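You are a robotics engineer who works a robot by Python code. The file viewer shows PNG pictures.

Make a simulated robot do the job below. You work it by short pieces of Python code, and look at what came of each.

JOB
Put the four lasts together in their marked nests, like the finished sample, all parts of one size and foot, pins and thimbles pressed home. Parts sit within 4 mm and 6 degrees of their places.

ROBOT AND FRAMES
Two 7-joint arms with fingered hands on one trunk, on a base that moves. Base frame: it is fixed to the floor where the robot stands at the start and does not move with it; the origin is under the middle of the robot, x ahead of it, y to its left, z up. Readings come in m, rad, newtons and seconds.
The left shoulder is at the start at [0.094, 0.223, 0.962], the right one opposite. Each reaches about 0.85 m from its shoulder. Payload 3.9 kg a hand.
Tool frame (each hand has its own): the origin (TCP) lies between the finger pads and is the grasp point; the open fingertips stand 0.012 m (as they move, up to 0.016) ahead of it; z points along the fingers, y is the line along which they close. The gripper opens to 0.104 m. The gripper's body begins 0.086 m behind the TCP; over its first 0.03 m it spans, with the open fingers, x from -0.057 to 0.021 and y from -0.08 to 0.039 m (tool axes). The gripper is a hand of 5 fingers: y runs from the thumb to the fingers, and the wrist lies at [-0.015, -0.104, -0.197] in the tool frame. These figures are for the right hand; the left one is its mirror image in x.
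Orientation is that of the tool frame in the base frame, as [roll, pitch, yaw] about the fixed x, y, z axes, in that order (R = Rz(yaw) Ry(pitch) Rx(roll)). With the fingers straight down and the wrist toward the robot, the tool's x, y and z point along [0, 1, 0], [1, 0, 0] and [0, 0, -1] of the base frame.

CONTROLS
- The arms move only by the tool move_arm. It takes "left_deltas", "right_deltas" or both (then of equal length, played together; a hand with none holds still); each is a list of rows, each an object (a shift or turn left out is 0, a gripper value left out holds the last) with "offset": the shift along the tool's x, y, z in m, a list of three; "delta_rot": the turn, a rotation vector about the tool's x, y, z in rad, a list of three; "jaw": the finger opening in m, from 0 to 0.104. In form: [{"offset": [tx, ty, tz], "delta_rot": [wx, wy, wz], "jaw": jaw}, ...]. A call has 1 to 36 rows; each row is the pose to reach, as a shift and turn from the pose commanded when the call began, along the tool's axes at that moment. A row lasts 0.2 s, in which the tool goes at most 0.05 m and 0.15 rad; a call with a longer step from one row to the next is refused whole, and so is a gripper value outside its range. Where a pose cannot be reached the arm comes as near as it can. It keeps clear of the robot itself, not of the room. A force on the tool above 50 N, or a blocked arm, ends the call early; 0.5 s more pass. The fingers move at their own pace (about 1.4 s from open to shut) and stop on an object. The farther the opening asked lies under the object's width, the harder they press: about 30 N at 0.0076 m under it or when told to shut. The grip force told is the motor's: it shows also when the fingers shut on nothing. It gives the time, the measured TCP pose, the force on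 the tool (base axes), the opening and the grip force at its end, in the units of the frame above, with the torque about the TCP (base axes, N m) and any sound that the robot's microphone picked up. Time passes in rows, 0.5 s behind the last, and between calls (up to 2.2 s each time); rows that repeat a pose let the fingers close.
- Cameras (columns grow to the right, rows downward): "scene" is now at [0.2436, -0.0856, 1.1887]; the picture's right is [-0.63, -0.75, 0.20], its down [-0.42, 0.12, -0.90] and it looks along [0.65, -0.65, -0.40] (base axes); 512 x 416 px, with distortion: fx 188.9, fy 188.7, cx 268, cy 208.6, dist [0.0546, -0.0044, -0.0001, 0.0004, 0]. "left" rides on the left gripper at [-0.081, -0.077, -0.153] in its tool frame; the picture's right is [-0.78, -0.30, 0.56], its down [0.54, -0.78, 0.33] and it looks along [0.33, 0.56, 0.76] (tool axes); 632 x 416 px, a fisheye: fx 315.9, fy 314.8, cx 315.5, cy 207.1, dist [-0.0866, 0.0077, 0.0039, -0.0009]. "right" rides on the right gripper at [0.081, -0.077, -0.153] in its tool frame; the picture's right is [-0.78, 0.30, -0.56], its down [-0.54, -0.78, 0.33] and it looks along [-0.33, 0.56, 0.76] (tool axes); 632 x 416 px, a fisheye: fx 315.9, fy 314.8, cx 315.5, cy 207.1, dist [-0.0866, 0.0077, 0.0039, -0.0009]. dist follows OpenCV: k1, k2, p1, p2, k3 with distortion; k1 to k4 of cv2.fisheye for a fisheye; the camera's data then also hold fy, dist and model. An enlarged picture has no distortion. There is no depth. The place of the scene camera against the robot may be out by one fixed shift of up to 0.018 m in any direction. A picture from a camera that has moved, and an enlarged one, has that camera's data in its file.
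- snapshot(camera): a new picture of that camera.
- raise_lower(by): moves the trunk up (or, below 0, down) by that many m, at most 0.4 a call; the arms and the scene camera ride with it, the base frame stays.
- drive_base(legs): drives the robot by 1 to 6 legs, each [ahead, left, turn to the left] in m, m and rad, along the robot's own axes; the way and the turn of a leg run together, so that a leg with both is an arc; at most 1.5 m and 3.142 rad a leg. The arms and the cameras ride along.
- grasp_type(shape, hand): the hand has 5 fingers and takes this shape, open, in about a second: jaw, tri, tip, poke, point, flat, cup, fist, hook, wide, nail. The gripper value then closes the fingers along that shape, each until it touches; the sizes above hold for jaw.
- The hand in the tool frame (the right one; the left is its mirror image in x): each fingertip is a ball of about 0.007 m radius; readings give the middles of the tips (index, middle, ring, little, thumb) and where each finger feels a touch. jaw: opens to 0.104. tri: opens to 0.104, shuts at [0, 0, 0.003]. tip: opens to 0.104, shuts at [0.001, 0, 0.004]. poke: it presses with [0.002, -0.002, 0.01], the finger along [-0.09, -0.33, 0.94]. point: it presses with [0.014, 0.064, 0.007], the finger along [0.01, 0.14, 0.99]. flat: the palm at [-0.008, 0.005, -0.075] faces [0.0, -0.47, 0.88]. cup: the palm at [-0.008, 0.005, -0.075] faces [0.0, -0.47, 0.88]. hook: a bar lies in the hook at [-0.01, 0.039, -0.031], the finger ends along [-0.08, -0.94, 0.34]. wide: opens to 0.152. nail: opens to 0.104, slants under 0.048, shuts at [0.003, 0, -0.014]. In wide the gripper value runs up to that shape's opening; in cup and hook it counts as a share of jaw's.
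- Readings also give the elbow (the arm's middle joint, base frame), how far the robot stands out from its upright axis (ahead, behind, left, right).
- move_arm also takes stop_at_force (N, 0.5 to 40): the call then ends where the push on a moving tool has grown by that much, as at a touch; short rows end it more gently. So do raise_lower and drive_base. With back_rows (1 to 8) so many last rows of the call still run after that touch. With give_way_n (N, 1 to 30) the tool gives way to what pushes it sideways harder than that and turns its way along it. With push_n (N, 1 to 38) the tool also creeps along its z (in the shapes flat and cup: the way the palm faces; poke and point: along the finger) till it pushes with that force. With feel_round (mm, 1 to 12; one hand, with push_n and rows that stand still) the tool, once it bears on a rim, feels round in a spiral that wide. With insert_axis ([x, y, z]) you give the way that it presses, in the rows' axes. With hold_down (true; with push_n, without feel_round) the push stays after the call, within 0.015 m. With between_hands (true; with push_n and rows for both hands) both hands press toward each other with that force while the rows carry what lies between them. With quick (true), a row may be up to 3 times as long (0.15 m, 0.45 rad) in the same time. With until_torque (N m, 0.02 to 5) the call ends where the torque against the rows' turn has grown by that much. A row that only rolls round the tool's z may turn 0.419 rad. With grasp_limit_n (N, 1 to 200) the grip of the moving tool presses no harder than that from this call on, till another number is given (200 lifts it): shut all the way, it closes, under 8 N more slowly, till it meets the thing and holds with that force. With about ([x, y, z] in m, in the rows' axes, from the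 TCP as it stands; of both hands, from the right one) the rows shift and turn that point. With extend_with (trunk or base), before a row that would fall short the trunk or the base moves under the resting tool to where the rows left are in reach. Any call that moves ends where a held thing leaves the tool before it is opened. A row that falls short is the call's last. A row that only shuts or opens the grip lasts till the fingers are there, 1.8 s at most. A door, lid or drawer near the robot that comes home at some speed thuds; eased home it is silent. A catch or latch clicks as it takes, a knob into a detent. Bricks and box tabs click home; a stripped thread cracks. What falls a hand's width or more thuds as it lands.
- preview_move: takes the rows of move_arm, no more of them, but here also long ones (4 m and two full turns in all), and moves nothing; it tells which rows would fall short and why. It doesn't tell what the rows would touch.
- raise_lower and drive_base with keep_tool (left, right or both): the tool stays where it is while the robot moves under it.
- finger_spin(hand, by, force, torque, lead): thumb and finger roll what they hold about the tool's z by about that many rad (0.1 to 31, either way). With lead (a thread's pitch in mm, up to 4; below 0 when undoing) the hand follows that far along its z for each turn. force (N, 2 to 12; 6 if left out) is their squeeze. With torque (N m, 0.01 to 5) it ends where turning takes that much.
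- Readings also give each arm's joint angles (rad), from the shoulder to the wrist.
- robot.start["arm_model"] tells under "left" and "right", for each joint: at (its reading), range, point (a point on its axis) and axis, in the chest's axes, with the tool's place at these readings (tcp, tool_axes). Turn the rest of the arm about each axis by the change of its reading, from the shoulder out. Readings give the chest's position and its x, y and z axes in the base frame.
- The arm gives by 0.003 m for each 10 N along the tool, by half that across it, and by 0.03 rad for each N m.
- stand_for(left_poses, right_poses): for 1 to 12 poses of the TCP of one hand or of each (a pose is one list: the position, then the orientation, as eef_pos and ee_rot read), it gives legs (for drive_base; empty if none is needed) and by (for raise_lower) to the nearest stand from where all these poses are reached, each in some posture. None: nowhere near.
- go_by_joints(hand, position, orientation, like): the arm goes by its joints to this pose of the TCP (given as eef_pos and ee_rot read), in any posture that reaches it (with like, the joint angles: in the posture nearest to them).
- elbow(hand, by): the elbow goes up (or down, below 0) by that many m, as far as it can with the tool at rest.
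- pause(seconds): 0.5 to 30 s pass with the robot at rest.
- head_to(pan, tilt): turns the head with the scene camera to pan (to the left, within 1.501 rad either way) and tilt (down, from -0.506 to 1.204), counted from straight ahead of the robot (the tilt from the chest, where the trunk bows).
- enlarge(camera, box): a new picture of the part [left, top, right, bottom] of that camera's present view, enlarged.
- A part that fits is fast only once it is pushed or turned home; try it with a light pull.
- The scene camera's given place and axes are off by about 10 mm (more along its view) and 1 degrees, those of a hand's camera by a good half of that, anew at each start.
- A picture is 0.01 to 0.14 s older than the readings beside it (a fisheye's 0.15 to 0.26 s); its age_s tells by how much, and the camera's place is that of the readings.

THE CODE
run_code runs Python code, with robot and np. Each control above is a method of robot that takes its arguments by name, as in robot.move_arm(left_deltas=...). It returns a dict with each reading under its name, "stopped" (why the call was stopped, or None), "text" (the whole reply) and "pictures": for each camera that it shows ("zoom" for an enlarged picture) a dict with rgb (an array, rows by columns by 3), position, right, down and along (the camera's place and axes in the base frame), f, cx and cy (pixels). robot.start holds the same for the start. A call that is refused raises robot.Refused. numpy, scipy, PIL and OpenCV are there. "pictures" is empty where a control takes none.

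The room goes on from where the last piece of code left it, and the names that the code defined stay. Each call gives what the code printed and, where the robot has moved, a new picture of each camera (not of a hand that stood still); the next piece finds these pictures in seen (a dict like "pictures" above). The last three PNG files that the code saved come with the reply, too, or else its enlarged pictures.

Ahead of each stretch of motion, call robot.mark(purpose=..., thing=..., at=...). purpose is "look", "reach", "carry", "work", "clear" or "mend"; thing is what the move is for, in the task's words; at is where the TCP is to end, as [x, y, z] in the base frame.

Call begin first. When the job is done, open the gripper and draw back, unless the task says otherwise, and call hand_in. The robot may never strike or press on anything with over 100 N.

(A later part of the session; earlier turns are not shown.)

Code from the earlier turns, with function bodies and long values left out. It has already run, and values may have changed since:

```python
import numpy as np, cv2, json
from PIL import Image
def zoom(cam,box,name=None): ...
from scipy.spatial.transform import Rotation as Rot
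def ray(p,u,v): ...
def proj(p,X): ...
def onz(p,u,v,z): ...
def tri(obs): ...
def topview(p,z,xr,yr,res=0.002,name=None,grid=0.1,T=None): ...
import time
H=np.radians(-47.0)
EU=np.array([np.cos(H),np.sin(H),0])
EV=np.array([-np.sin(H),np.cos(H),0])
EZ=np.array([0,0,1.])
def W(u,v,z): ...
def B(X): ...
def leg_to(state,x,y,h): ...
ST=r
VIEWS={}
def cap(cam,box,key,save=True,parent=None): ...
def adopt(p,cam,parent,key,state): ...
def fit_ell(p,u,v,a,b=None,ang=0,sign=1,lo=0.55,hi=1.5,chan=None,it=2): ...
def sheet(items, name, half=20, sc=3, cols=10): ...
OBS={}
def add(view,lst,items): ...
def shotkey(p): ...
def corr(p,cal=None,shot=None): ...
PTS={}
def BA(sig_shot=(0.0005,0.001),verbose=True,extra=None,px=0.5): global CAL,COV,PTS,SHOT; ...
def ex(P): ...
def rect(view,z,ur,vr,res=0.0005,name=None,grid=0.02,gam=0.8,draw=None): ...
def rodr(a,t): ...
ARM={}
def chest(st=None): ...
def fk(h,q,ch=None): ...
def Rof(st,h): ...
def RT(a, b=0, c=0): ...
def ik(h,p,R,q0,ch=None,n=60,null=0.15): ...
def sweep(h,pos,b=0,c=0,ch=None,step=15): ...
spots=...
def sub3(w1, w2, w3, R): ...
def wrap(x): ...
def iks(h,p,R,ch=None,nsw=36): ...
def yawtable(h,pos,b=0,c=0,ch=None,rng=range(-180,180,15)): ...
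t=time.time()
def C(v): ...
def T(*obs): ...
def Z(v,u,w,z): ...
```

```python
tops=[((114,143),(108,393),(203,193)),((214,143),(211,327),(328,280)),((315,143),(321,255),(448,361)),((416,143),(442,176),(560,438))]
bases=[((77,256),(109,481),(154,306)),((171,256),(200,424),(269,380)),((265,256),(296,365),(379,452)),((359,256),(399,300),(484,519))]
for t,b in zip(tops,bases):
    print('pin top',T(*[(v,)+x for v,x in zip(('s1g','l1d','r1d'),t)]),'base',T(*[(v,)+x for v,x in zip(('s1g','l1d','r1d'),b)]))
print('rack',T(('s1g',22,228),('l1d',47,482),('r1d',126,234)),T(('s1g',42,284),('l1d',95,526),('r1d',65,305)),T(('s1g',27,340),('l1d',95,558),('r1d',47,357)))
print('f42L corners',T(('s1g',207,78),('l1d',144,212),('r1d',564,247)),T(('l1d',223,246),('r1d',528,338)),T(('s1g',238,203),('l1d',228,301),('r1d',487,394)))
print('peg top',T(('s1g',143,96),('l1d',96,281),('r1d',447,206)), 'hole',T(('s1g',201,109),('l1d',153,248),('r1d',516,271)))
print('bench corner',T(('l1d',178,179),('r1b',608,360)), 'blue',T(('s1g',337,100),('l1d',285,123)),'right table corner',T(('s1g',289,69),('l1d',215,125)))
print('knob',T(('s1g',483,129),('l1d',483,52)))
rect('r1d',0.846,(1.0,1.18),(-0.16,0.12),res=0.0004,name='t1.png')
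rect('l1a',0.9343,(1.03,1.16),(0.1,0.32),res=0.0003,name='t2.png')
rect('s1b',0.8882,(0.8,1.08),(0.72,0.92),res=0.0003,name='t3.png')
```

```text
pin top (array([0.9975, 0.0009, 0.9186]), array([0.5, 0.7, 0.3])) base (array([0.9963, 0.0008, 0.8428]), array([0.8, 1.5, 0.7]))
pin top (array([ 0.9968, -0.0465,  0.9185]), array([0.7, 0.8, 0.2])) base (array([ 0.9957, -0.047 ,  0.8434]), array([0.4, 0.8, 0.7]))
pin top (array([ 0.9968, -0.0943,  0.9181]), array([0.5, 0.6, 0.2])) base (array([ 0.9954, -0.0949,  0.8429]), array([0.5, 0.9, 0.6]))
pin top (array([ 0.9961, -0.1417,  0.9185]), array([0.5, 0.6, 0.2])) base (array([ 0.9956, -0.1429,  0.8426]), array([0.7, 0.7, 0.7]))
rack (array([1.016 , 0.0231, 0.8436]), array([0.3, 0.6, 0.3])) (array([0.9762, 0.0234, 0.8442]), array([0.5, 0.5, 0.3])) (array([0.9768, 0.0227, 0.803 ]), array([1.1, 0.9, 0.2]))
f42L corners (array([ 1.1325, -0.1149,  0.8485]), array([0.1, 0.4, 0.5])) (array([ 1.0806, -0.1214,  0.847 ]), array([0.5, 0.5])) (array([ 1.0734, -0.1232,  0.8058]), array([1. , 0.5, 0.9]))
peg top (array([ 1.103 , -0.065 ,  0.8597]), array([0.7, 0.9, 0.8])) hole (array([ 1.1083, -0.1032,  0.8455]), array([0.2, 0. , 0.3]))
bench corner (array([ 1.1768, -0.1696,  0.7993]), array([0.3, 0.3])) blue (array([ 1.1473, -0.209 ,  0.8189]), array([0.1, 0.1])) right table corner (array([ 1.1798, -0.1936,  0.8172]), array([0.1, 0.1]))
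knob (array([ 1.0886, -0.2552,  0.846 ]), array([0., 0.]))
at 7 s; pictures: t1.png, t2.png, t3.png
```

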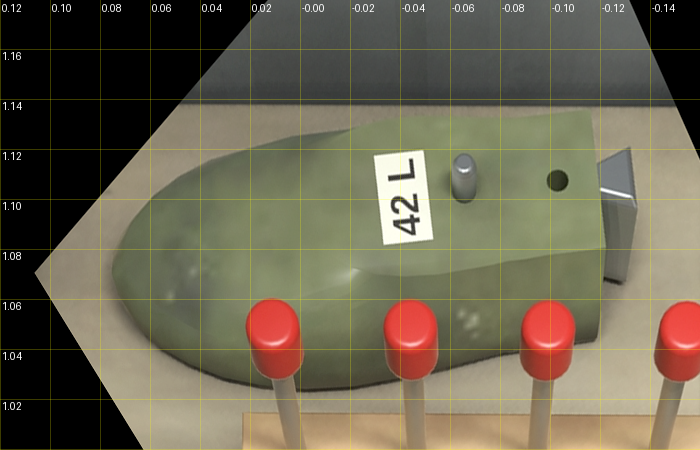

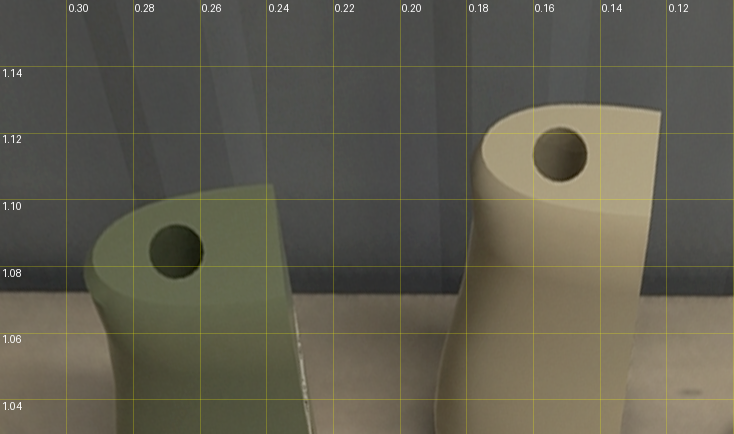

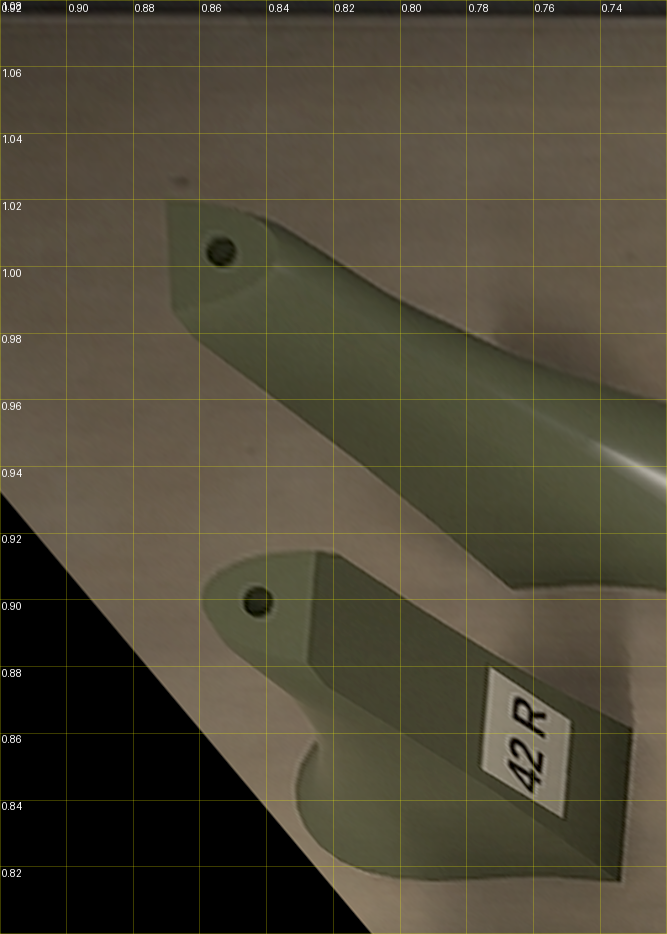

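```python
def chest_at(u,v,dh=0,rise=0.17):
    k=rise/0.17;ah=0.0543+(-0.015-0.0543)*k;z=0.9721+(1.1541-0.9721)*k;pit=0.3015+(0.0556-0.3015)*k
    h=H+np.radians(dh);Rz=Rot.from_euler('z',h).as_matrix()
    return W(u,v,0)+Rz@[ah,-0.003,z],Rz@Rot.from_euler('y',pit).as_matrix()
REQ=[('f39L','left',(1.015,0.628,0.818),-93),('n39L','left',(0.84,0.437,0.83),-90),('f39R','left',(0.755,0.577,0.818),-86),('n39R','left',(0.84,0.33,0.83),-90),
('f42R','left',(0.755,0.705,0.818),-95),('n42R','left',(0.84,0.1,0.83),-90),('f42L','right',(1.1,-0.05,0.818),6),('n42L','right',(0.84,0.21,0.83),-90),
('h42R','right',(1.085,0.26,0.915),8),('hn42R','right',(0.75,0.1,0.97),90),('h39L','right',(1.112,0.147,0.915),-5),('hn39L','right',(0.755,0.438,0.97),90),
('h39R','right',(0.865,-0.065,0.915),-105),('hn39R','right',(0.755,0.325,0.97),90),('h42L','right',(0.74,-0.065,0.915),-90),('hn42L','right',(0.75,0.21,0.97),90),
('b42R','left',(0.9,0.845,0.865),-5),('bn42R','left',(0.79,0.1,0.94),-90),('b39L','left',(1.084,0.46,0.865),0),('b39R','left',(1.046,0.39,0.865),-100),('b42L','left',(1.004,0.85,0.865),3),('bn42L','left',(0.79,0.21,0.94),90),
('pin','right',(0.996,-0.14,1.0),30),('pinn','right',(0.79,0.438,1.06),60),('thim','right',(0.678,0,0.845),60)]
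def best(h,pos,a,b=0,c=0,ch=None):
    R=RT(a,b,c);o=[x for x in iks(h,W(*pos),R,ch,24) if x[2][2]>0.92]
    S=ch[0]+ch[1]@ARM[h]['pt'][1];w=W(*pos)+R@[0.015 if h=='left' else -0.015,-0.1044,-0.1973]
    return np.linalg.norm(w-S),[max([x[1] for x in o if np.sign(x[0][5])==br],default=-1) for br in(1,-1)]
stands=[(0.44,0.26,0,0.17),(0.47,0.26,0,0.17),(0.44,0.26,0,0.10),(0.47,0.22,0,0.13),(0.47,0.05,0,0.17)]
print(stands)
for n,h,pos,a in REQ:
    print('%-6s %-5s'%(n,h),' | '.join('%.3f %5.2f %5.2f'%(lambda r:(r[0],r[1][0],r[1][1]))(best(h,pos,a,ch=chest_at(*s))) for s in stands))
```

```text
[(0.44, 0.26, 0, 0.17), (0.47, 0.26, 0, 0.17), (0.44, 0.26, 0, 0.1), (0.47, 0.22, 0, 0.13), (0.47, 0.05, 0, 0.17)]
f39L   left  0.639 -1.00 -1.00 | 0.612  0.57  0.53 | 0.601  0.52  0.48 | 0.607  0.52  0.48 | 0.724 -1.00 -1.00
n39L   left  0.415  0.84  0.93 | 0.387  0.78  0.98 | 0.371  0.68  0.93 | 0.368  0.81  0.94 | 0.468  0.75  0.75
f39R   left  0.385  0.89  0.89 | 0.362  1.01  0.90 | 0.342  0.80  0.68 | 0.361  0.84  0.66 | 0.509  0.80  0.54
n39R   left  0.414  0.54  0.99 | 0.385  0.44  0.97 | 0.369  0.40  1.00 | 0.355  0.48  1.05 | 0.416  0.90  0.90
f42R   left  0.474  0.72  0.68 | 0.454  0.87  0.55 | 0.438  0.74  0.58 | 0.464  0.73  0.54 | 0.622  0.27  0.26
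n42R   left  0.496  0.33  0.51 | 0.472  0.20  0.53 | 0.460  0.33  0.53 | 0.427  0.23  0.66 | 0.388  0.45  1.00
f42L   right 0.563  0.32  1.11 | 0.535  0.45  1.09 | 0.522  0.40  1.08 | 0.502  0.61  1.08 | 0.532  0.69  0.82
n42L   right 0.474  0.31  0.01 | 0.451  0.38 -1.00 | 0.437  0.37  0.10 | 0.456  0.26 -1.00 | 0.604 -1.00 -1.00
h42R   right 0.557  0.57  0.57 | 0.529  0.64  0.64 | 0.531  0.63  0.63 | 0.529  0.55  0.55 | 0.637 -1.00 -1.00
hn42R  right 0.305  0.46  0.89 | 0.275  0.41  0.85 | 0.292  0.46  0.76 | 0.262  0.36  0.91 | 0.321  0.18  0.88
h39L   right 0.555  0.75  0.75 | 0.526  0.76  0.81 | 0.527  0.76  0.76 | 0.518  0.74  0.75 | 0.604  0.20  0.20
hn39L  right 0.428  0.22  0.47 | 0.407  0.17  0.46 | 0.418  0.30  0.47 | 0.431  0.19  0.34 | 0.579 -1.00 -1.00
h39R   right 0.416  0.25  0.19 | 0.386  0.27  0.11 | 0.388  0.14  0.14 | 0.371  0.17  0.06 | 0.442  0.27 -1.00
hn39R  right 0.358  0.19  0.83 | 0.333  0.19  0.83 | 0.347  0.31  0.83 | 0.349  0.29  0.69 | 0.482  0.10  0.17
h42L   right 0.265  0.23  0.07 | 0.235  0.22 -1.00 | 0.237  0.25  0.15 | 0.220 -1.00 -1.00 | 0.318  0.44  0.21
hn42L  right 0.310  0.31  0.99 | 0.281  0.18  0.93 | 0.297  0.27  0.86 | 0.285  0.28  0.98 | 0.390  0.19  0.51
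b42R   left  0.519  0.58  1.11 | 0.500  0.59  1.06 | 0.494  0.65  0.91 | 0.517  0.62  0.92 | 0.676 -1.00 -1.00
bn42R  left  0.440  0.31  0.54 | 0.417  0.29  0.54 | 0.423  0.28  0.54 | 0.380  0.25  0.66 | 0.319  0.30  0.97
b39L   left  0.524  0.69  1.00 | 0.494  0.65  0.94 | 0.488  0.76  0.87 | 0.473  0.72  0.94 | 0.534  0.28  1.07
b39R   left  0.622  0.63  0.59 | 0.592  0.74  0.65 | 0.588  0.65  0.56 | 0.573  0.69  0.59 | 0.631  0.32  0.31
b42L   left  0.583  0.68  1.14 | 0.561  0.64  1.13 | 0.556  0.65  1.00 | 0.573  0.74  1.05 | 0.720 -1.00 -1.00
bn42L  left  0.489  0.13 -1.00 | 0.470  0.15  0.00 | 0.475  0.15  0.03 | 0.429  0.26  0.06 | 0.327  0.37  0.02
pin    right 0.512  0.35  0.87 | 0.486  0.38  0.88 | 0.501  0.37  0.79 | 0.460  0.23  0.79 | 0.423  0.30  0.94
pinn   right 0.432  0.46  0.46 | 0.412  0.44  0.44 | 0.440  0.46  0.46 | 0.446  0.33  0.33 | 0.585 -1.00 -1.00
thim   right 0.247  0.44  0.79 | 0.226 -1.00 -1.00 | 0.201 -1.00 -1.00 | 0.173 -1.00 -1.00 | 0.198 -1.00 -1.00
at 7 s; pictures: none, as the robot has not moved
```

```python
cap('scene',[0,255,110,345],'s1h');cap('left',[165,330,345,416],'l1e')
print('sample thimble',T(('s0a',111,91),('l0a',202,207)),'pin top',T(('s0a',51,64),('l0a',160,213)))
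print('thimble in l0a at z .937',Z('l0a',202,207,0.937),Z('s0a',111,91,0.937))
rect('s1h',0.812,(0.66,0.9),(0.62,0.95),res=0.0004,name='t1.png')
```

```text
sample thimble (array([0.7616, 0.7931, 0.9472]), array([0.9, 0.9])) pin top (array([0.7703, 0.8512, 0.9532]), array([0.2, 0.2]))
thimble in l0a at z .937 [0.7834 0.8197 0.937 ] [0.7835 0.8235 0.937 ]
at 7 s; pictures: s1h.png, l1e.png, t1.png
```

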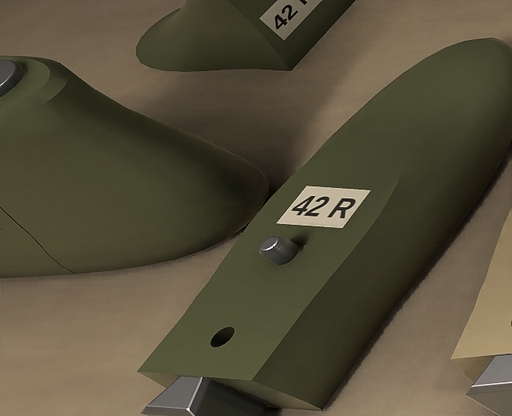

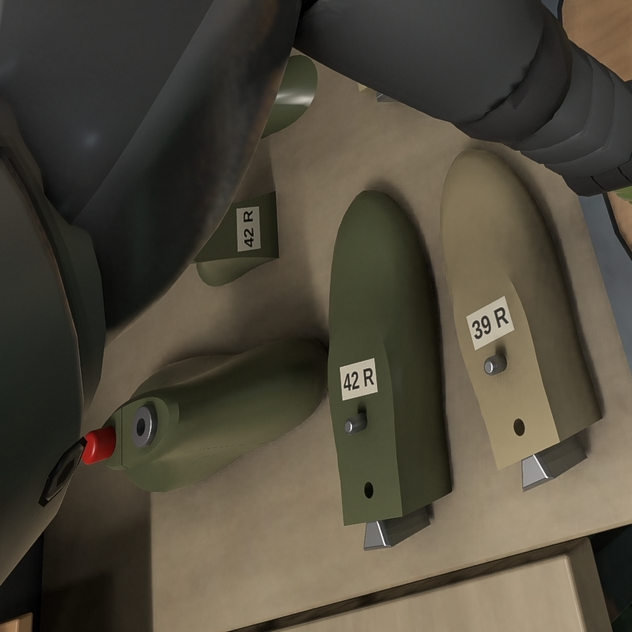

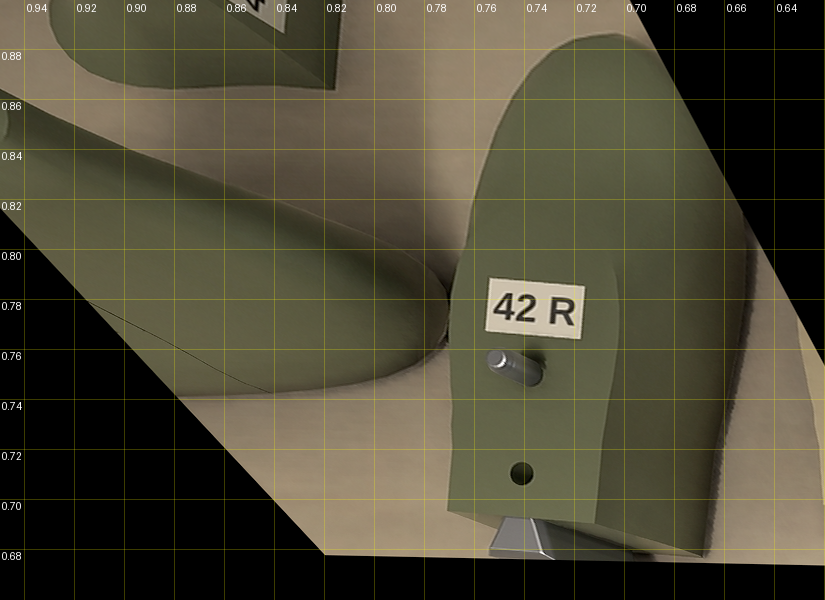

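```python
ACUR={'left':0.0,'right':0.0}
def upd(r):
    global ST
    ST=r
    for h in ACUR: ACUR[h]=pose(h)[3]
    return r
def pose(h,st=None):
    st=st or ST;R=Rof(st,h);M=RT(0).T@R
    a,b,c=Rot.from_matrix(M).as_euler('ZYX',degrees=True);a=-a
    a=ACUR[h]+(a-ACUR[h]+180)%360-180
    return np.concatenate([B(st[h+'_eef_pos']),[a,b,c]])
def dense(wps,rad):
    wps=[np.array(w,float) for w in wps];out=[wps[0]]
    def L(a,b): return np.sqrt(np.sum((a[:3]-b[:3])**2)+np.sum(np.radians(a[3:6]-b[3:6])**2)*0.01)+1e-9
    for i in range(1,len(wps)-1):
        r=rad[i-1] if isinstance(rad,(list,tuple)) else rad
        a,b,c=wps[i-1:i+2];p=b+(a-b)*min(0.5 if i>1 else 0.9,r/L(a,b));q=b+(c-b)*min(0.5 if i<len(wps)-2 else 0.9,r/L(b,c))
        out+=list(np.linspace(out[-1],p,20)[1:]);t=np.linspace(0,1,20)[1:,None];out+=list((1-t)**2*p+2*t*(1-t)*b+t*t*q)
    out+=list(np.linspace(out[-1],wps[-1],20)[1:]);return np.array(out)
def plan(h,wps,jaw=None,rad=0.04,vmax=0.042,wmax=0.135,n=None,start=None,jaw_span=(0,0.8)):
    p0=pose(h) if start is None else np.array(start,float)
    wps=[p0]+[np.array(list(w)+[0]*(6-len(w)),float) for w in wps]
    D=dense(wps,rad);d=np.diff(D,axis=0)
    s=np.concatenate([[0],np.cumsum(np.maximum(np.linalg.norm(d[:,:3],axis=1)/vmax,np.radians(np.linalg.norm(d[:,3:6],axis=1))/wmax)+1e-9)])
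    for N in range(n or 1,200):
        k=np.arange(N);v=np.minimum(1,np.minimum((k+1)/2.5,(N-k)/3.0))
        if v.sum()>=s[-1]:break
    t=np.cumsum(v)/v.sum()*s[-1];P=np.stack([np.interp(t,s,D[:,j]) for j in range(6)],1)
    J=None
    if jaw is not None:
        j0=min(0.104,ST[h+'_grip_width']);J=[float(jaw)]*N if jaw_span is None else [float(j0+(jaw-j0)*np.clip(((i+1)/N-jaw_span[0])/(jaw_span[1]-jaw_span[0]),0,1)) for i in range(N)]
    return P,J
def rows(h,P,J=None,st=None):
    st=st or ST;R0=Rof(st,h);p0=np.array(st[h+'_eef_pos']);out=[]
    for i,p in enumerate(P):
        r={'offset':[float(x) for x in R0.T@(W(*p[:3])-p0)],'delta_rot':[float(x) for x in Rot.from_matrix(R0.T@RT(*p[3:6])).as_rotvec()]}
        if J is not None and J[i] is not None:r['jaw']=J[i]
        out.append(r)
    return out
def brief(r,hs=('left','right')):
    print('t',r['clock'],'stopped:',r['stopped'])
    for h in hs:
        print(' ',h,pose(h),'F',B(r[h+'_wrist_force']).round(1),'T',B(r[h+'_wrist_torque']).round(2),'w',r[h+'_grip_width'],'gf',r[h+'_gripper_force'],'q',r[h+'_joint angles'],'el',B(r[h+'_elbow']).round(2))
    known=('clock','left_','right_','trunk travel','robot x','stands out','chest ','head pan')
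    for l in r['text'].split('\n'):
        if not l.startswith(known) or 'touch' in l or 'mean' in l:print('  >',l)
def pv(h,wps,**k):
    P,J=plan(h,wps,**k)
    if len(P)>36:P=P[np.round(np.linspace(0,len(P)-1,36)).astype(int)]
    r=robot.preview_move(**{h+'_deltas':rows(h,P)});print(len(P),'rows:',r['text'][:900]);return r
def mark(purpose,thing,p): robot.mark(purpose=purpose,thing=thing,at=[float(x) for x in W(*p[:3])])
def go(h,wps,jaw=None,opts={},quiet=False,hold=0,**k):
    P,J=plan(h,wps,jaw=jaw,**k)
    if hold: P=np.concatenate([P,[P[-1]]*hold]);J=J+[J[-1]]*hold if J else None
    assert len(P)<=36,len(P)
    a=ACUR[h];r=robot.move_arm(**{h+'_deltas':rows(h,P,J)},**opts)
    if not r['stopped']:ACUR[h]=P[-1][3]
    else:ACUR[h]=(a+P[-1][3])/2
    upd(r)
    if not quiet: brief(r,(h,));print('  err',pose(h)-P[-1],len(P),'rows')
    return r
print(pose('left'),pose('right'),np.abs(RT(*pose('left')[3:])-Rof(ST,'left')).max())
print(T(('s0a',111,91),('l0a',202,207),('l1e',144,426)))
rect('s1b',0.846,(0.92,1.16),(0.55,0.7),res=0.0003,name='t1.png')
mark('reach','forepart 39L',(1.015,0.628,0.818))
r=upd(robot.drive_base(legs=[[0.06,0,0]]));brief(r);print(r['robot x, y, heading'],r['stands out'],B(r['chest position']))
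pv('left',[(0.98,0.6,1.0,-75),(1.015,0.628,0.9,-93,-5),(1.015,0.628,0.818,-93,-5)])
pv('left',[(0.98,0.6,1.0,-75),(1.015,0.628,0.9,-93,5),(1.015,0.628,0.818,-93,5)])
print(B(RT(-93,5)[:,2]))
```

```text
[ 0.8207  0.2562  1.1936 -0.8303  0.     -0.034 ] [ 0.7371 -0.1488  1.2334 -0.8303  0.1146  0.2058] 1.1102230246251565e-16
(array([0.7801, 0.8171, 0.9384]), array([1.3, 0.9, 0.4]))
t 9.1 stopped: None
  left [ 0.882   0.2555  1.194  -0.8303  0.     -0.034 ] F [ 0.  -0.6 -0.3] T [-0.01 -0.01  0.01] w 0.1035 gf 0.2 q [1.876, 0.225, -1.066, 1.728, 1.218, -2.009, 1.326] el [0.79 0.54 1.24]
  right [ 0.7974 -0.1509  1.2338 -0.8303  0.1146  0.2058] F [-0.1  0.6 -0.3] T [ 0.01 -0.01  0.01] w 0.1037 gf 0.1 q [0.354, 2.002, 0.318, 1.85, -1.194, 1.41, -2.752] el [ 0.44 -0.25  1.29]
[0.5007, -0.1467, -0.835] [0.512, 0.385, 0.344, 0.596] [0.4336 0.2613 1.1543]
16 rows: left hand would fall short: row 14, 15, 16 (row 14: the arm is stretched; short by 0.008 m and 0.0 rad; the last pose is in reach with the trunk moved by -0.15 m; with extend_with the robot looks for a place from which the rows are in reach)
left fingertips at the last pose, as now bent (base frame): [[1.104, -0.345, 0.815], [1.114, -0.359, 0.813], [1.124, -0.373, 0.815], [1.137, -0.384, 0.833], [1.198, -0.275, 0.816]]
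16 rows: every row is in reach
left fingertips at the last pose, as now bent (base frame): [[1.104, -0.346, 0.814], [1.115, -0.36, 0.815], [1.124, -0.373, 0.82], [1.135, -0.381, 0.84], [1.198, -0.275, 0.816]]
[ 0.087  -0.0046 -0.9962]
at 9 s; pictures: scene, right, left, t1.png
```

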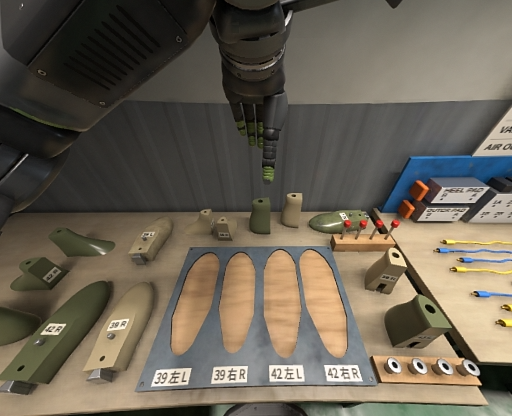

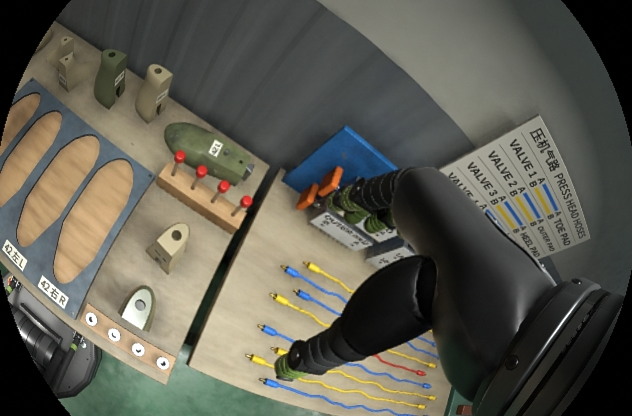

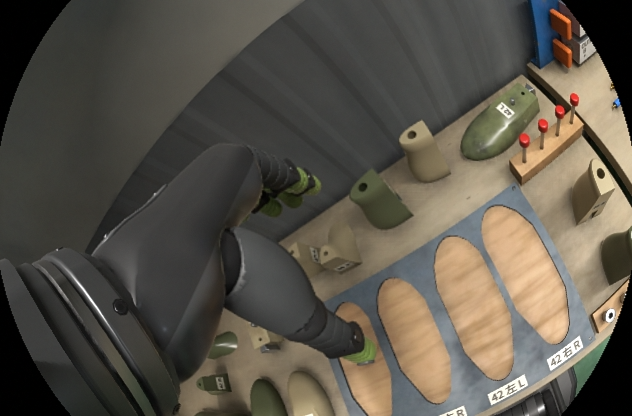

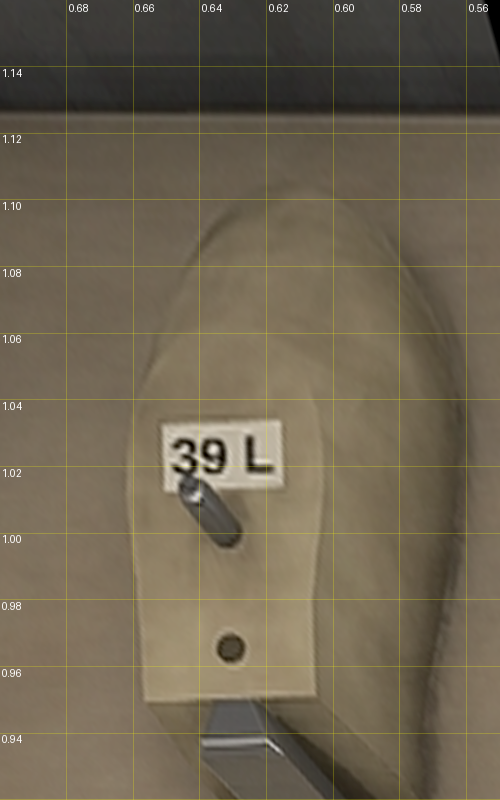

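```python
RAD={'f':0.0042,'b':0.0042,'h':0.008,'s':0.0038,'t':0.0045}
MOVED=set();NV=[0]
def parent(cam):
    p=dict(robot.snapshot(camera=cam)['pictures'][cam]);p['cam']=cam
    p['pR']=np.stack([p['right'],p['down'],p['along']],1);p['pp']=np.array(p['position']);p['state']={k:v for k,v in ST.items() if k not in('pictures','text')}
    return p
def look(cam,X,size=None,key=None,par=None,save=False):
    par=par or parent(cam);uv=proj(corr(par),X)[0];Hh,Ww=par['rgb'].shape[:2]
    w=size or (86 if cam=='scene' else 70);hh=w*416/512 if cam=='scene' else w
    if not(3<uv[0]<Ww-3 and 3<uv[1]<Hh-3) or (X-par['position'])@par['along']<0:return None
    l=np.clip(uv[0]-w/2,0,Ww-w);t=np.clip(uv[1]-hh/2,0,Hh-hh)
    if key is None:NV[0]+=1;key='v%d'%NV[0]
    cap(cam,[int(l),int(t),int(l+w),int(t+hh)],key,save=save,parent=par);return key
def pred_ell(p,X,r):
    th=np.linspace(0,2*np.pi,24,endpoint=False);uv=proj(p,X+r*np.stack([np.cos(th),np.sin(th),0*th],1))
    (u,v),(A,Bb),an=cv2.fitEllipse(uv.astype(np.float32));return u,v,A/2,Bb/2,an
def find(key,X,r,srch=0.005,screw=False):
    p=C(key);u,v,a,b,an=pred_ell(p,X,r);g=np.log(p['rgb'].astype(np.float32).mean(2)+8)
    R=int(max(a,b)*1.6+3);yy,xx=np.mgrid[-R:R+1,-R:R+1];c,s=np.cos(np.radians(an)),np.sin(np.radians(an));rr=np.hypot((xx*c+yy*s)/a,(-xx*s+yy*c)/b)
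    inn=((rr<1.0)&(rr>(0.75 if screw else 0.5))).astype(np.float32);out=((rr>1.1)&(rr<1.45)).astype(np.float32)
    if inn.sum()<4:return None
    sc=cv2.filter2D(g,-1,out/out.sum()-inn/inn.sum());S=max(a,b)*srch/r
    Y,Xx=np.mgrid[:g.shape[0],:g.shape[1]];sc[np.hypot(Xx-u,Y-v)>S]=-9;j,i=np.unravel_index(sc.argmax(),sc.shape)
    if sc.max()<0.08:return None
    try:e=fit_ell(p,i,j,a,b,an,lo=0.7,hi=1.35)
    except Exception:return None
    if abs(max(e[2:4])/max(a,b)-1)>0.2 or abs(min(e[2:4])/min(a,b)-1)>0.25 or np.hypot(e[0]-i,e[1]-j)>0.35*max(a,b):return None
    # perspective offset of the ellipse centre
    c0=proj(p,X)[0];return (e[0]+c0[0]-u,e[1]+c0[1]-v)+tuple(e[2:])
def survey(cams,names=None,show='chk.png',srch=0.006):
    it=[]
    for cam in cams:
        par=parent(cam)
        for n in (names or [n for n in PTS if n not in MOVED]):
            X=PTS[n];d=X-par['position']
            if np.degrees(np.arccos(d@par['along']/np.linalg.norm(d)))>62:continue
            k=look(cam,X,par=par)
            if k is None:continue
            e=find(k,X,RAD[n[0]],srch,n[0]=='s')
            if e is None: del VIEWS[k];continue
            OBS[(k,n)]=e;it.append((VIEWS[k],e,k+cam[0]+' '+n))
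    if it and show:sheet(it,show,half=40,sc=1,cols=12)
    return it
it=survey(['scene','left','right']);print(len(it))
mark('reach','forepart 39L',(1.012,0.633,0.818))
r=go('left',[(0.95,0.56,1.05,-60,3),(1.005,0.633,0.92,-88,5)],rad=0.1)
```

```text
43
t 12.3 stopped: None
  left [  1.0037   0.6331   0.9191 -87.8626   4.7555  -0.4923] F [-0.8 -0.   0.4] T [-0.01 -0.01  0.  ] w 0.1035 gf 0.0 q [1.311, 0.866, -1.037, 0.927, 1.883, -1.564, -1.524] el [0.7  0.72 1.09]
  > left joints allow a turn about the tool's z of: [0.698, -4.538]
  err [-0.0013  0.0001 -0.0009  0.1374 -0.2445 -0.4923] 14 rows
at 12 s; pictures: scene, left, chk.png
```

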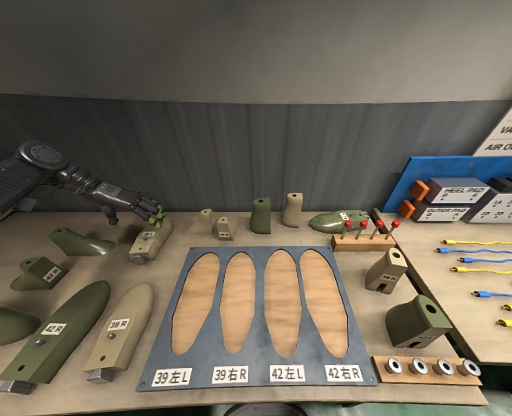

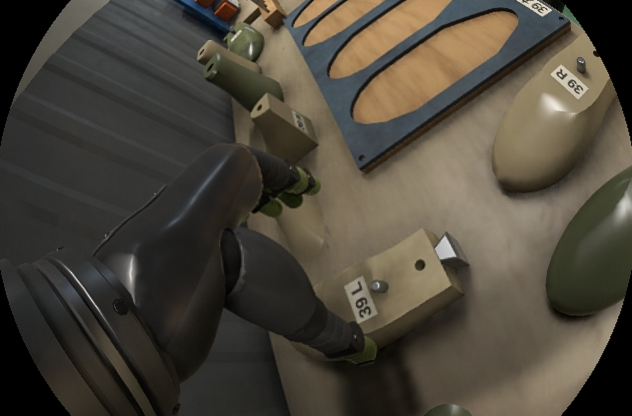

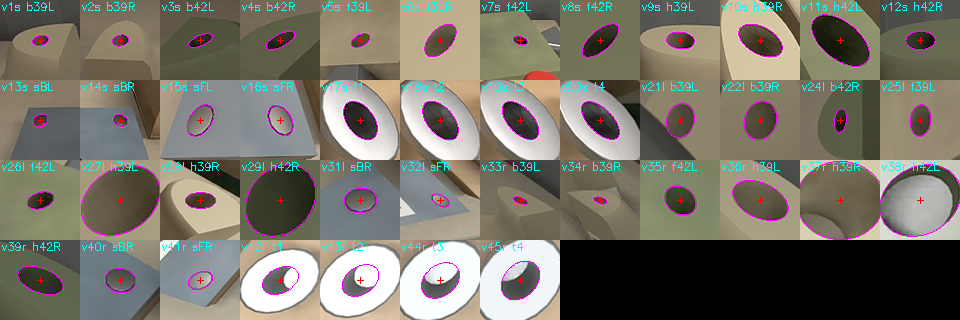

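```python
def drop(*ks):
    for k in list(OBS):
        if k[0] in ks: del OBS[k]
drop('v38','v42','v43','v44','v45')
it=survey(['left'],srch=0.01);print(len(it))
BA(extra=ex)
k=look('left',W(1.0,0.635,0.83),size=200,key='a1',save=True)
k=look('scene',W(1.0,0.635,0.87),size=100,key='a2',save=True)
```

```text
1
cost 48.034932355755 n 120 median 0.2754028254105038 9.80410864034624e-05
scene [-0.0045  0.0004  0.0241 -0.0141  0.0178 -0.0033] [0.002  0.0054 0.0022 0.0011 0.0019 0.0014]
left [-0.0056  0.0016  0.0024  0.     -0.0069 -0.0003] [0.0018 0.0013 0.0022 0.0013 0.0013 0.0017]
right [-0.002  -0.009   0.0004  0.0128 -0.0045 -0.0011] [0.0018 0.0016 0.0023 0.0016 0.0012 0.0017]
shift [ 0.0032 -0.0017 -0.0075] base [-0.0027 -0.0016 -0.0006]
left [ 0.1  0.5 -0.1  1.  -0.3  0.6]; left [-0.7  0.5  0.6  0.6  0.4 -0.9]; left [ 0.3 -0.5 -0.8 -0.5  0.4  0.2]; left [-0.2 -0.   0.2 -0.   0.5  0.1]; right [ 0.  -0.3  0.2 -0.3 -0.5 -0.1]; right [-0.6  0.5  0.2  0.7  0.3 -0.1]; right [ 0.9 -0.3 -0.4 -0.1 -0.4  0.3]; scene [-0.3 -0.3 -0.7  0.4  1.4 -0.7]; scene [ 0.1  0.1  0.4 -0.3 -0.7  0.1]; scene [ 0.4 -0.2  0.3 -0.3 -0.7  0.1]; 
b39L [1.0925 0.4632 0.8854] [0.0009 0.0009 0.0029]
b39R [1.0513 0.3972 0.8854] [0.0008 0.0009 0.0029]
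b42L [1.0133 0.8639 0.885 ] [0.0017 0.0016 0.003 ]
b42R [0.9075 0.8534 0.885 ] [0.0015 0.0016 0.0029]
f39L [0.9738 0.6394 0.8424] [0.0011 0.0012 0.0029]
f39R [0.7099 0.5818 0.8424] [0.0012 0.0013 0.0029]
f42L [ 1.1156 -0.1013  0.8427] [0.0011 0.0011 0.0029]
f42R [0.7049 0.7194 0.8426] [0.0014 0.0015 0.0029]
h39L [1.1218 0.1556 0.9316] [0.0009 0.0008 0.0029]
h39R [ 0.8749 -0.0642  0.9316] [0.0012 0.0011 0.0029]
h42L [ 0.7523 -0.0623  0.9316] [0.0013 0.0012 0.0029]
h42R [1.0926 0.2719 0.9316] [0.0008 0.0008 0.0029]
sBL [0.9888 0.4976 0.8135] [0.0009 0.001  0.0029]
sBR [0.9849 0.0457 0.8135] [0.001  0.0009 0.0029]
sFL [0.672  0.5005 0.8135] [0.0012 0.0012 0.0029]
sFR [0.6678 0.0487 0.8135] [0.0013 0.0012 0.0029]
t1 [0.6834 0.0067 0.8455] [0.0013 0.0012 0.0029]
t2 [ 0.6829 -0.0413  0.8455] [0.0014 0.0012 0.0029]
t3 [ 0.6825 -0.0894  0.8455] [0.0014 0.0013 0.0029]
t4 [ 0.6821 -0.1375  0.8455] [0.0015 0.0014 0.0029]
outliers []
at 12 s; pictures: chk.png, a1.png, a2.png
```

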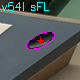

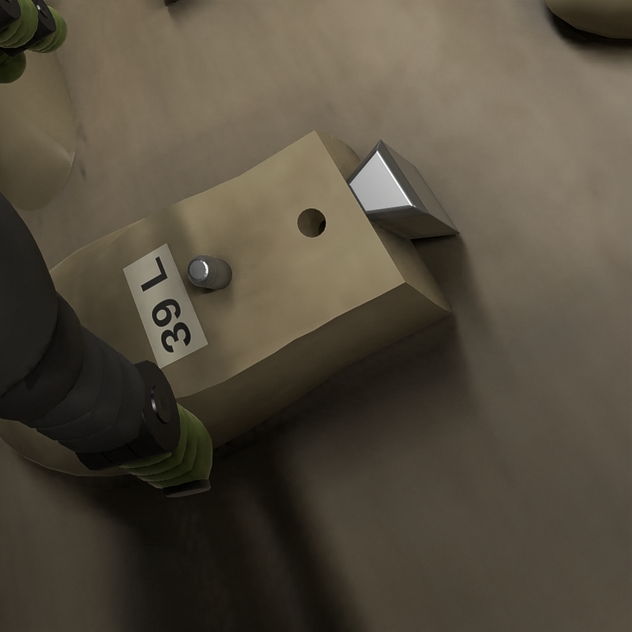

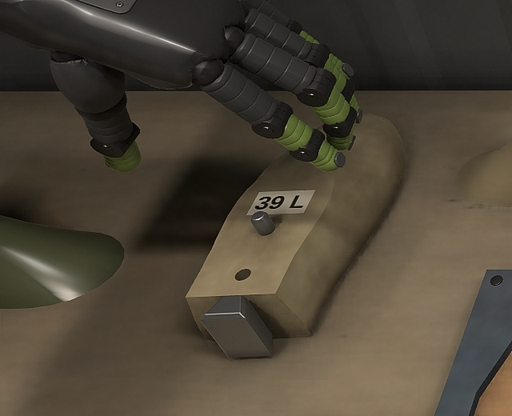

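```python
drop('v54')
it=survey(['left'],srch=0.012);print(len(it))
BA(extra=ex)
print(proj(C('a1'),PTS['f39L']))
```

```text
8
cost 54.94648860623004 n 127 median 0.32904632231195813 0.00011392023073289711
scene [-0.0044  0.0011  0.0238 -0.014   0.0167 -0.003 ] [0.002  0.0054 0.0021 0.001  0.0018 0.0013]
left [-0.0041  0.0024  0.0007  0.     -0.009  -0.0006] [0.0017 0.0011 0.0022 0.0013 0.001  0.0016]
right [-0.0014 -0.0069  0.0003  0.0136 -0.0053 -0.0007] [0.0018 0.0014 0.0023 0.0015 0.0012 0.0016]
shift [ 0.0019 -0.0027 -0.0072] base [-0.0034 -0.0003 -0.0003]
left [ 0.2  0.5 -0.3  0.8  0.4  0.8]; left [-0.8  0.4  0.4  0.6  0.9 -1.2]; left [ 0.4 -0.5 -1.  -0.7  0.9 -0.4]; left [-0.1  0.1  0.9 -1.6  0.8  0.7]; right [-0.  -0.2  0.2 -0.2 -0.6  0. ]; right [-0.7  0.5  0.3  0.6  0.4 -0. ]; right [ 0.9 -0.4 -0.4 -0.1 -0.4  0.2]; scene [-0.3 -0.3 -0.8  0.5  1.5 -0.9]; scene [ 0.1  0.2  0.4 -0.3 -0.7  0.1]; scene [ 0.4 -0.2  0.3 -0.4 -0.8  0.2]; 
b39L [1.0919 0.4635 0.8845] [0.0007 0.0006 0.0028]
b39R [1.0505 0.3973 0.8845] [0.0006 0.0006 0.0028]
b42L [1.0121 0.8651 0.8846] [0.0015 0.0012 0.0029]
b42R [0.9061 0.8545 0.8846] [0.0013 0.0012 0.0029]
f39L [0.9726 0.6401 0.8417] [0.0008 0.0008 0.0029]
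f39R [0.7081 0.5819 0.8417] [0.001  0.0009 0.0029]
f42L [ 1.1146 -0.1021  0.8421] [0.001  0.0011 0.0029]
f42R [0.703  0.7199 0.8421] [0.0012 0.0011 0.0029]
h39L [1.1213 0.1551 0.9307] [0.0007 0.0007 0.0028]
h39R [ 0.8737 -0.0653  0.9307] [0.0009 0.001  0.0028]
h42L [ 0.751  -0.0634  0.9307] [0.001  0.0011 0.0028]
h42R [1.092  0.2716 0.9307] [0.0006 0.0006 0.0028]
sBL [0.9878 0.4978 0.8127] [0.0006 0.0007 0.0029]
sBR [0.9839 0.045  0.8127] [0.0008 0.0008 0.0029]
sFL [0.6702 0.5004 0.8127] [0.001  0.0009 0.0028]
sFR [0.6663 0.0478 0.8127] [0.001  0.0011 0.0029]
t1 [0.6819 0.0057 0.8446] [0.001  0.0011 0.0029]
t2 [ 0.6815 -0.0424  0.8445] [0.0011 0.0012 0.0029]
t3 [ 0.681  -0.0905  0.8445] [0.0011 0.0013 0.0029]
t4 [ 0.6807 -0.1386  0.8446] [0.0012 0.0013 0.0029]
outliers []
[[311.2414 222.5503]]
at 12 s; pictures: chk.png
```

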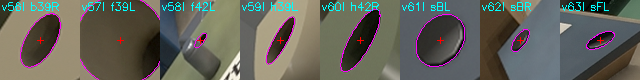

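```python
def tips(h,st=None):
    st=st or ST;return np.array(st[h+'_eef_pos'])+np.array(st[h+'_fingertips'])@Rof(st,h).T
def overlay(key,name,balls=(),lines=(),pts=(),gam=0.7,sc=1):
    p=C(key);im=np.ascontiguousarray((255*(p['rgb']/255.)**gam).astype(np.uint8))
    if sc!=1: im=cv2.resize(im,None,fx=sc,fy=sc,interpolation=cv2.INTER_CUBIC)
    f=lambda uv:np.round(((uv+0.5)*sc-0.5)*16).astype(np.int32)
    for X in balls:
        d=X-p['position'];d/=np.linalg.norm(d);e1=np.cross(d,[0,0,1.]);e1/=np.linalg.norm(e1);e2=np.cross(d,e1);th=np.linspace(0,6.283,40)[:,None]
        cv2.polylines(im,[f(proj(p,X+0.007*(np.cos(th)*e1+np.sin(th)*e2)))],True,(255,0,255),1,cv2.LINE_AA,4)
    for l in lines: cv2.polylines(im,[f(proj(p,l))],False,(0,255,255),1,cv2.LINE_AA,4)
    for X in pts: cv2.drawMarker(im,tuple(int(x) for x in f(proj(p,X))[0]//16),(255,0,0),cv2.MARKER_CROSS,9,1)
    Image.fromarray(im).save(name)
tp=tips('left')
look('left',tp[4],size=80,key='a3');overlay('a3','t1.png',tp)
look('left',tp[0],size=100,key='a4');overlay('a4','t2.png',tp)
look('scene',(tp[0]+tp[4])/2,size=70,key='a5');overlay('a5','t3.png',tp,sc=2)
```

```text
at 12 s; pictures: t1.png, t2.png, t3.png
```

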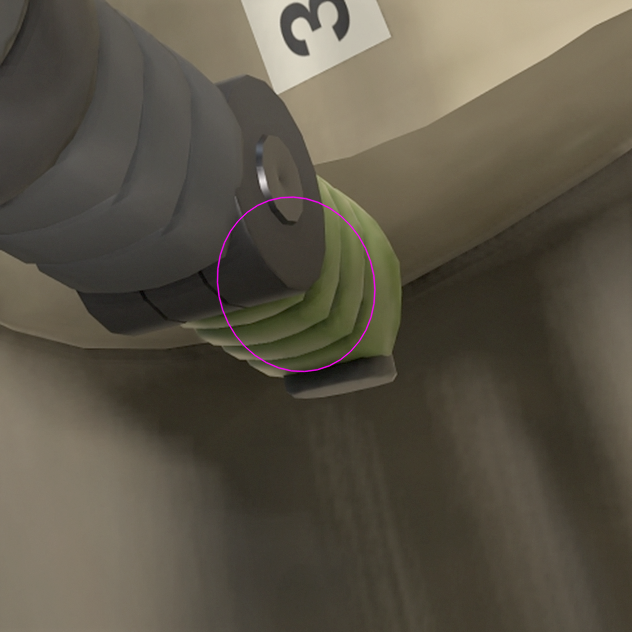

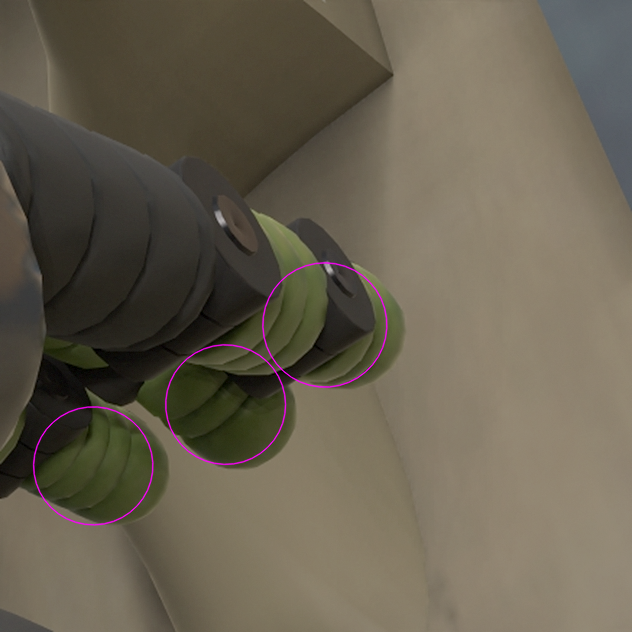

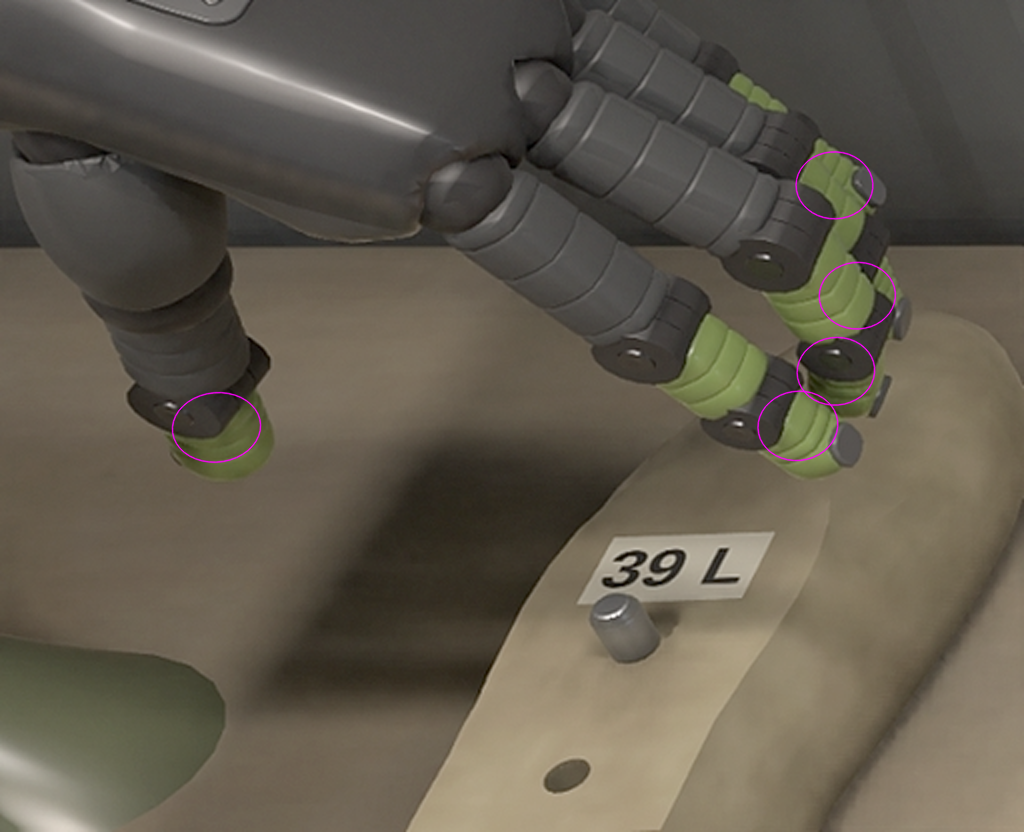

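```python
def totool(h,X,st=None):
    st=st or ST;return (np.array(X)-st[h+'_eef_pos'])@Rof(st,h)
KNOWN={}
def addknown(key,name,X,uv):
    KNOWN[name]=np.array(X);OBS[(key,name)]=uv
pa=proj(C('a4'),tp);ps=proj(C('a5'),tp)
addknown('a4','k_i0',tp[0],tuple(pa[0]+[15,2]));addknown('a5','k_i0',tp[0],tuple(ps[0]+[5,7]))
addknown('a4','k_m0',tp[1],tuple(pa[1]+[11,3]));addknown('a5','k_m0',tp[1],tuple(ps[1]+[4,6]))
ex0=ex
def ex(P):
    r=ex0(P)
    for n,X in KNOWN.items():
        if n in P:r+=list((P[n]-X)/0.001)
    return r
BA(extra=ex)
MOVED|=set(KNOWN)
for nm,o in [('DIP',[('a4',345,275),('a5',369,212)]),('PIP',[('a4',237,222),('a5',317,176.5)]),('thumbIP',[('a3',283,178),('a5',86,206)])]:
    X,e=T(*o);print(nm,totool('left',W(*X)),e)
print('corners',T(('a1',315,130),('a2',275,292)),T(('a1',405,283),('a2',186,297)),'bottom L',T(('a1',451,311),('a2',199,338)),'bottom R',Z('a2',310,336,0.797))
print('tenon top',T(('a1',381,141),('a2',244,312)),T(('a1',413,207),('a2',204,317)),'tenon bottom',T(('a1',458,234),('a2',228,357)))
print('left sole edge',[Z('a1',u,v,0.80) for u,v in[(451,311),(380,350),(300,395),(225,440),(110,477),(50,468),(10,440)]])
print('right sole edge',[Z('a2',u,v,0.80) for u,v in[(310,334),(330,295),(355,258),(385,215),(400,180),(403,150)]])
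```

```text
cost 56.24247639907284 n 131 median 0.33038371502977953 0.00011644469059481625
scene [-0.0046  0.0001  0.0235 -0.0138  0.0166 -0.0029] [0.002  0.0053 0.0021 0.001  0.0016 0.0012]
left [-0.0055  0.0019 -0.001   0.0001 -0.0092 -0.0007] [0.0007 0.0007 0.0011 0.0011 0.001  0.0015]
right [-0.0005 -0.0078 -0.0015  0.0137 -0.0053 -0.0007] [0.0013 0.001  0.0012 0.0014 0.0011 0.0015]
shift [ 0.0016 -0.0026 -0.0059] base [-0.0032 -0.0004 -0.0003]
left [ 0.2  0.5 -0.3  0.8  0.4  0.8]; left [-0.8  0.4  0.4  0.6  0.8 -1.2]; left [ 0.4 -0.5 -1.  -0.7  0.8 -0.4]; left [-0.1  0.2  0.9 -1.5  0.8  0.7]; right [-0.  -0.2  0.2 -0.2 -0.6  0. ]; right [-0.7  0.5  0.3  0.6  0.4 -0.1]; right [ 0.9 -0.4 -0.4 -0.1 -0.4  0.2]; scene [-0.4 -0.4 -0.8  0.5  1.7 -1. ]; scene [ 0.   0.2  0.4 -0.3 -0.5  0.2]; scene [ 0.4 -0.2  0.2 -0.3 -0.6  0.2]; scene [ 0.2 -0.   0.2 -0.1 -0.7 -0. ]; 
b39L [1.0919 0.4638 0.8868] [0.0006 0.0005 0.0009]
b39R [1.0505 0.3976 0.8868] [0.0005 0.0005 0.0009]
b42L [1.0121 0.8653 0.8869] [0.0013 0.001  0.001 ]
b42R [0.906  0.8547 0.8869] [0.0011 0.0011 0.001 ]
f39L [0.9726 0.6403 0.844 ] [0.0006 0.0007 0.0009]
f39R [0.7081 0.5821 0.844 ] [0.0008 0.0008 0.0009]
f42L [ 1.1145 -0.1018  0.8443] [0.0009 0.001  0.001 ]
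f42R [0.703  0.7201 0.8443] [0.001 0.001 0.001]
h39L [1.1213 0.1554 0.933 ] [0.0007 0.0006 0.0009]
h39R [ 0.8737 -0.065   0.933 ] [0.0009 0.001  0.0009]
h42L [ 0.751  -0.0631  0.933 ] [0.001  0.0011 0.0009]
h42R [1.092  0.2719 0.933 ] [0.0005 0.0005 0.0009]
k_i0 [1.0001 0.5746 0.9168] [0.0005 0.0006 0.0007]
k_m0 [1.0172 0.5742 0.9161] [0.0005 0.0006 0.0007]
sBL [0.9877 0.4981 0.815 ] [0.0005 0.0006 0.0009]
sBR [0.9839 0.0453 0.815 ] [0.0007 0.0008 0.0009]
sFL [0.6702 0.5006 0.815 ] [0.0008 0.0008 0.0009]
sFR [0.6663 0.0481 0.8149] [0.0009 0.001  0.0009]
t1 [0.6819 0.006  0.8468] [0.001 0.001 0.001]
t2 [ 0.6815 -0.0421  0.8468] [0.001  0.0011 0.001 ]
t3 [ 0.6811 -0.0902  0.8468] [0.0011 0.0012 0.001 ]
t4 [ 0.6807 -0.1383  0.8468] [0.0011 0.0012 0.001 ]
outliers []
DIP [-0.0137  0.0527 -0.0111] [0.8 0.8]
PIP [-0.0158  0.0442 -0.0356] [0.7 0.7]
thumbIP [-0.0099 -0.0532 -0.0178] [0.3 0.3]
corners (array([0.9585, 0.6146, 0.8441]), array([0.4, 0.4])) (array([0.957 , 0.6666, 0.8428]), array([0.1, 0.1])) bottom L (array([0.9548, 0.6733, 0.8056]), array([1.3, 1.3])) bottom R [0.9597 0.6115 0.797 ]
tenon top (array([0.9439, 0.6271, 0.8435]), array([1.3, 1.3])) (array([0.944 , 0.6493, 0.8421]), array([0.8, 0.8])) tenon bottom (array([0.9424, 0.6522, 0.8017]), array([0.2, 0.2]))
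left sole edge [array([0.9568, 0.6719, 0.8   ]), array([0.9828, 0.6746, 0.8   ]), array([1.0149, 0.6783, 0.8   ]), array([1.0483, 0.6829, 0.8   ]), array([1.1018, 0.6805, 0.8   ]), array([1.1303, 0.6693, 0.8   ]), array([1.1488, 0.6526, 0.8   ])]
right sole edge [array([0.9591, 0.6102, 0.8   ]), array([0.9888, 0.6095, 0.8   ]), array([1.0189, 0.6048, 0.8   ]), array([1.0568, 0.5983, 0.8   ]), array([1.0902, 0.5993, 0.8   ]), array([1.121 , 0.6077, 0.8   ])]
at 12 s; pictures: none, as the robot has not moved
```

```python
def grip(h,jaw,limit=None,n=1,quiet=False):
    o={} if limit is None else {'grasp_limit_n':limit}
    r=upd(robot.move_arm(**{h+'_deltas':[{'jaw':float(jaw)}]*n},**o))
    if not quiet: brief(r,(h,));print('  tips',r[h+'_fingertips'])
    return r
r=go('left',[(1.017,0.6415,0.885,-88,5),(1.017,0.6415,0.821,-88,5)],rad=0.02,vmax=0.025)
if not r['stopped']: r=grip('left',0.0)
```

```text
t 14.7 stopped: None
  left [  1.0174   0.644    0.8217 -87.9772   5.2139   0.7215] F [-0.6 -0.  -0.4] T [ 0.   -0.01  0.04] w 0.1035 gf 0.0 q [1.203, 0.735, -1.023, 0.66, 1.826, -1.475, -1.754] el [0.72 0.69 1.06]
  > left joints allow a turn about the tool's z of: [0.175, -4.189]
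  err [0.0004 0.0025 0.0007 0.0228 0.2139 0.7215] 6 rows
t 16.9 stopped: None
  left [  1.0183   0.6436   0.8224 -88.0918   5.042    0.7215] F [-0.5  0.5  2.3] T [ 0.21 -0.01 -0.02] w 0.0677 gf 30.3 q [1.206, 0.73, -1.025, 0.649, 1.826, -1.482, -1.761] el [0.72 0.69 1.06]
  > left_mean force: [-0.23, -0.19, 0.36]
  > left_touch: [[-0.0065, 0.0389, 0.0052], [0.0094, 0.0397, 0.0045], [0.0278, 0.0398, 0.0012], [0.0421, 0.0375, -0.0091], [-0.0009, -0.0385, 0.0045]]
  > right_mean force: [-0.04, 0.03, 0.02]
  > left joints allow a turn about the tool's z of: [0.175, -4.189]
  tips [[-0.0054, 0.0413, 0.0044], [0.0124, 0.0435, 0.0039], [0.0277, 0.044, -0.0007], [0.0426, 0.0414, -0.0114], [-0.0013, -0.0416, 0.0026]]
at 17 s; pictures: scene, left
```

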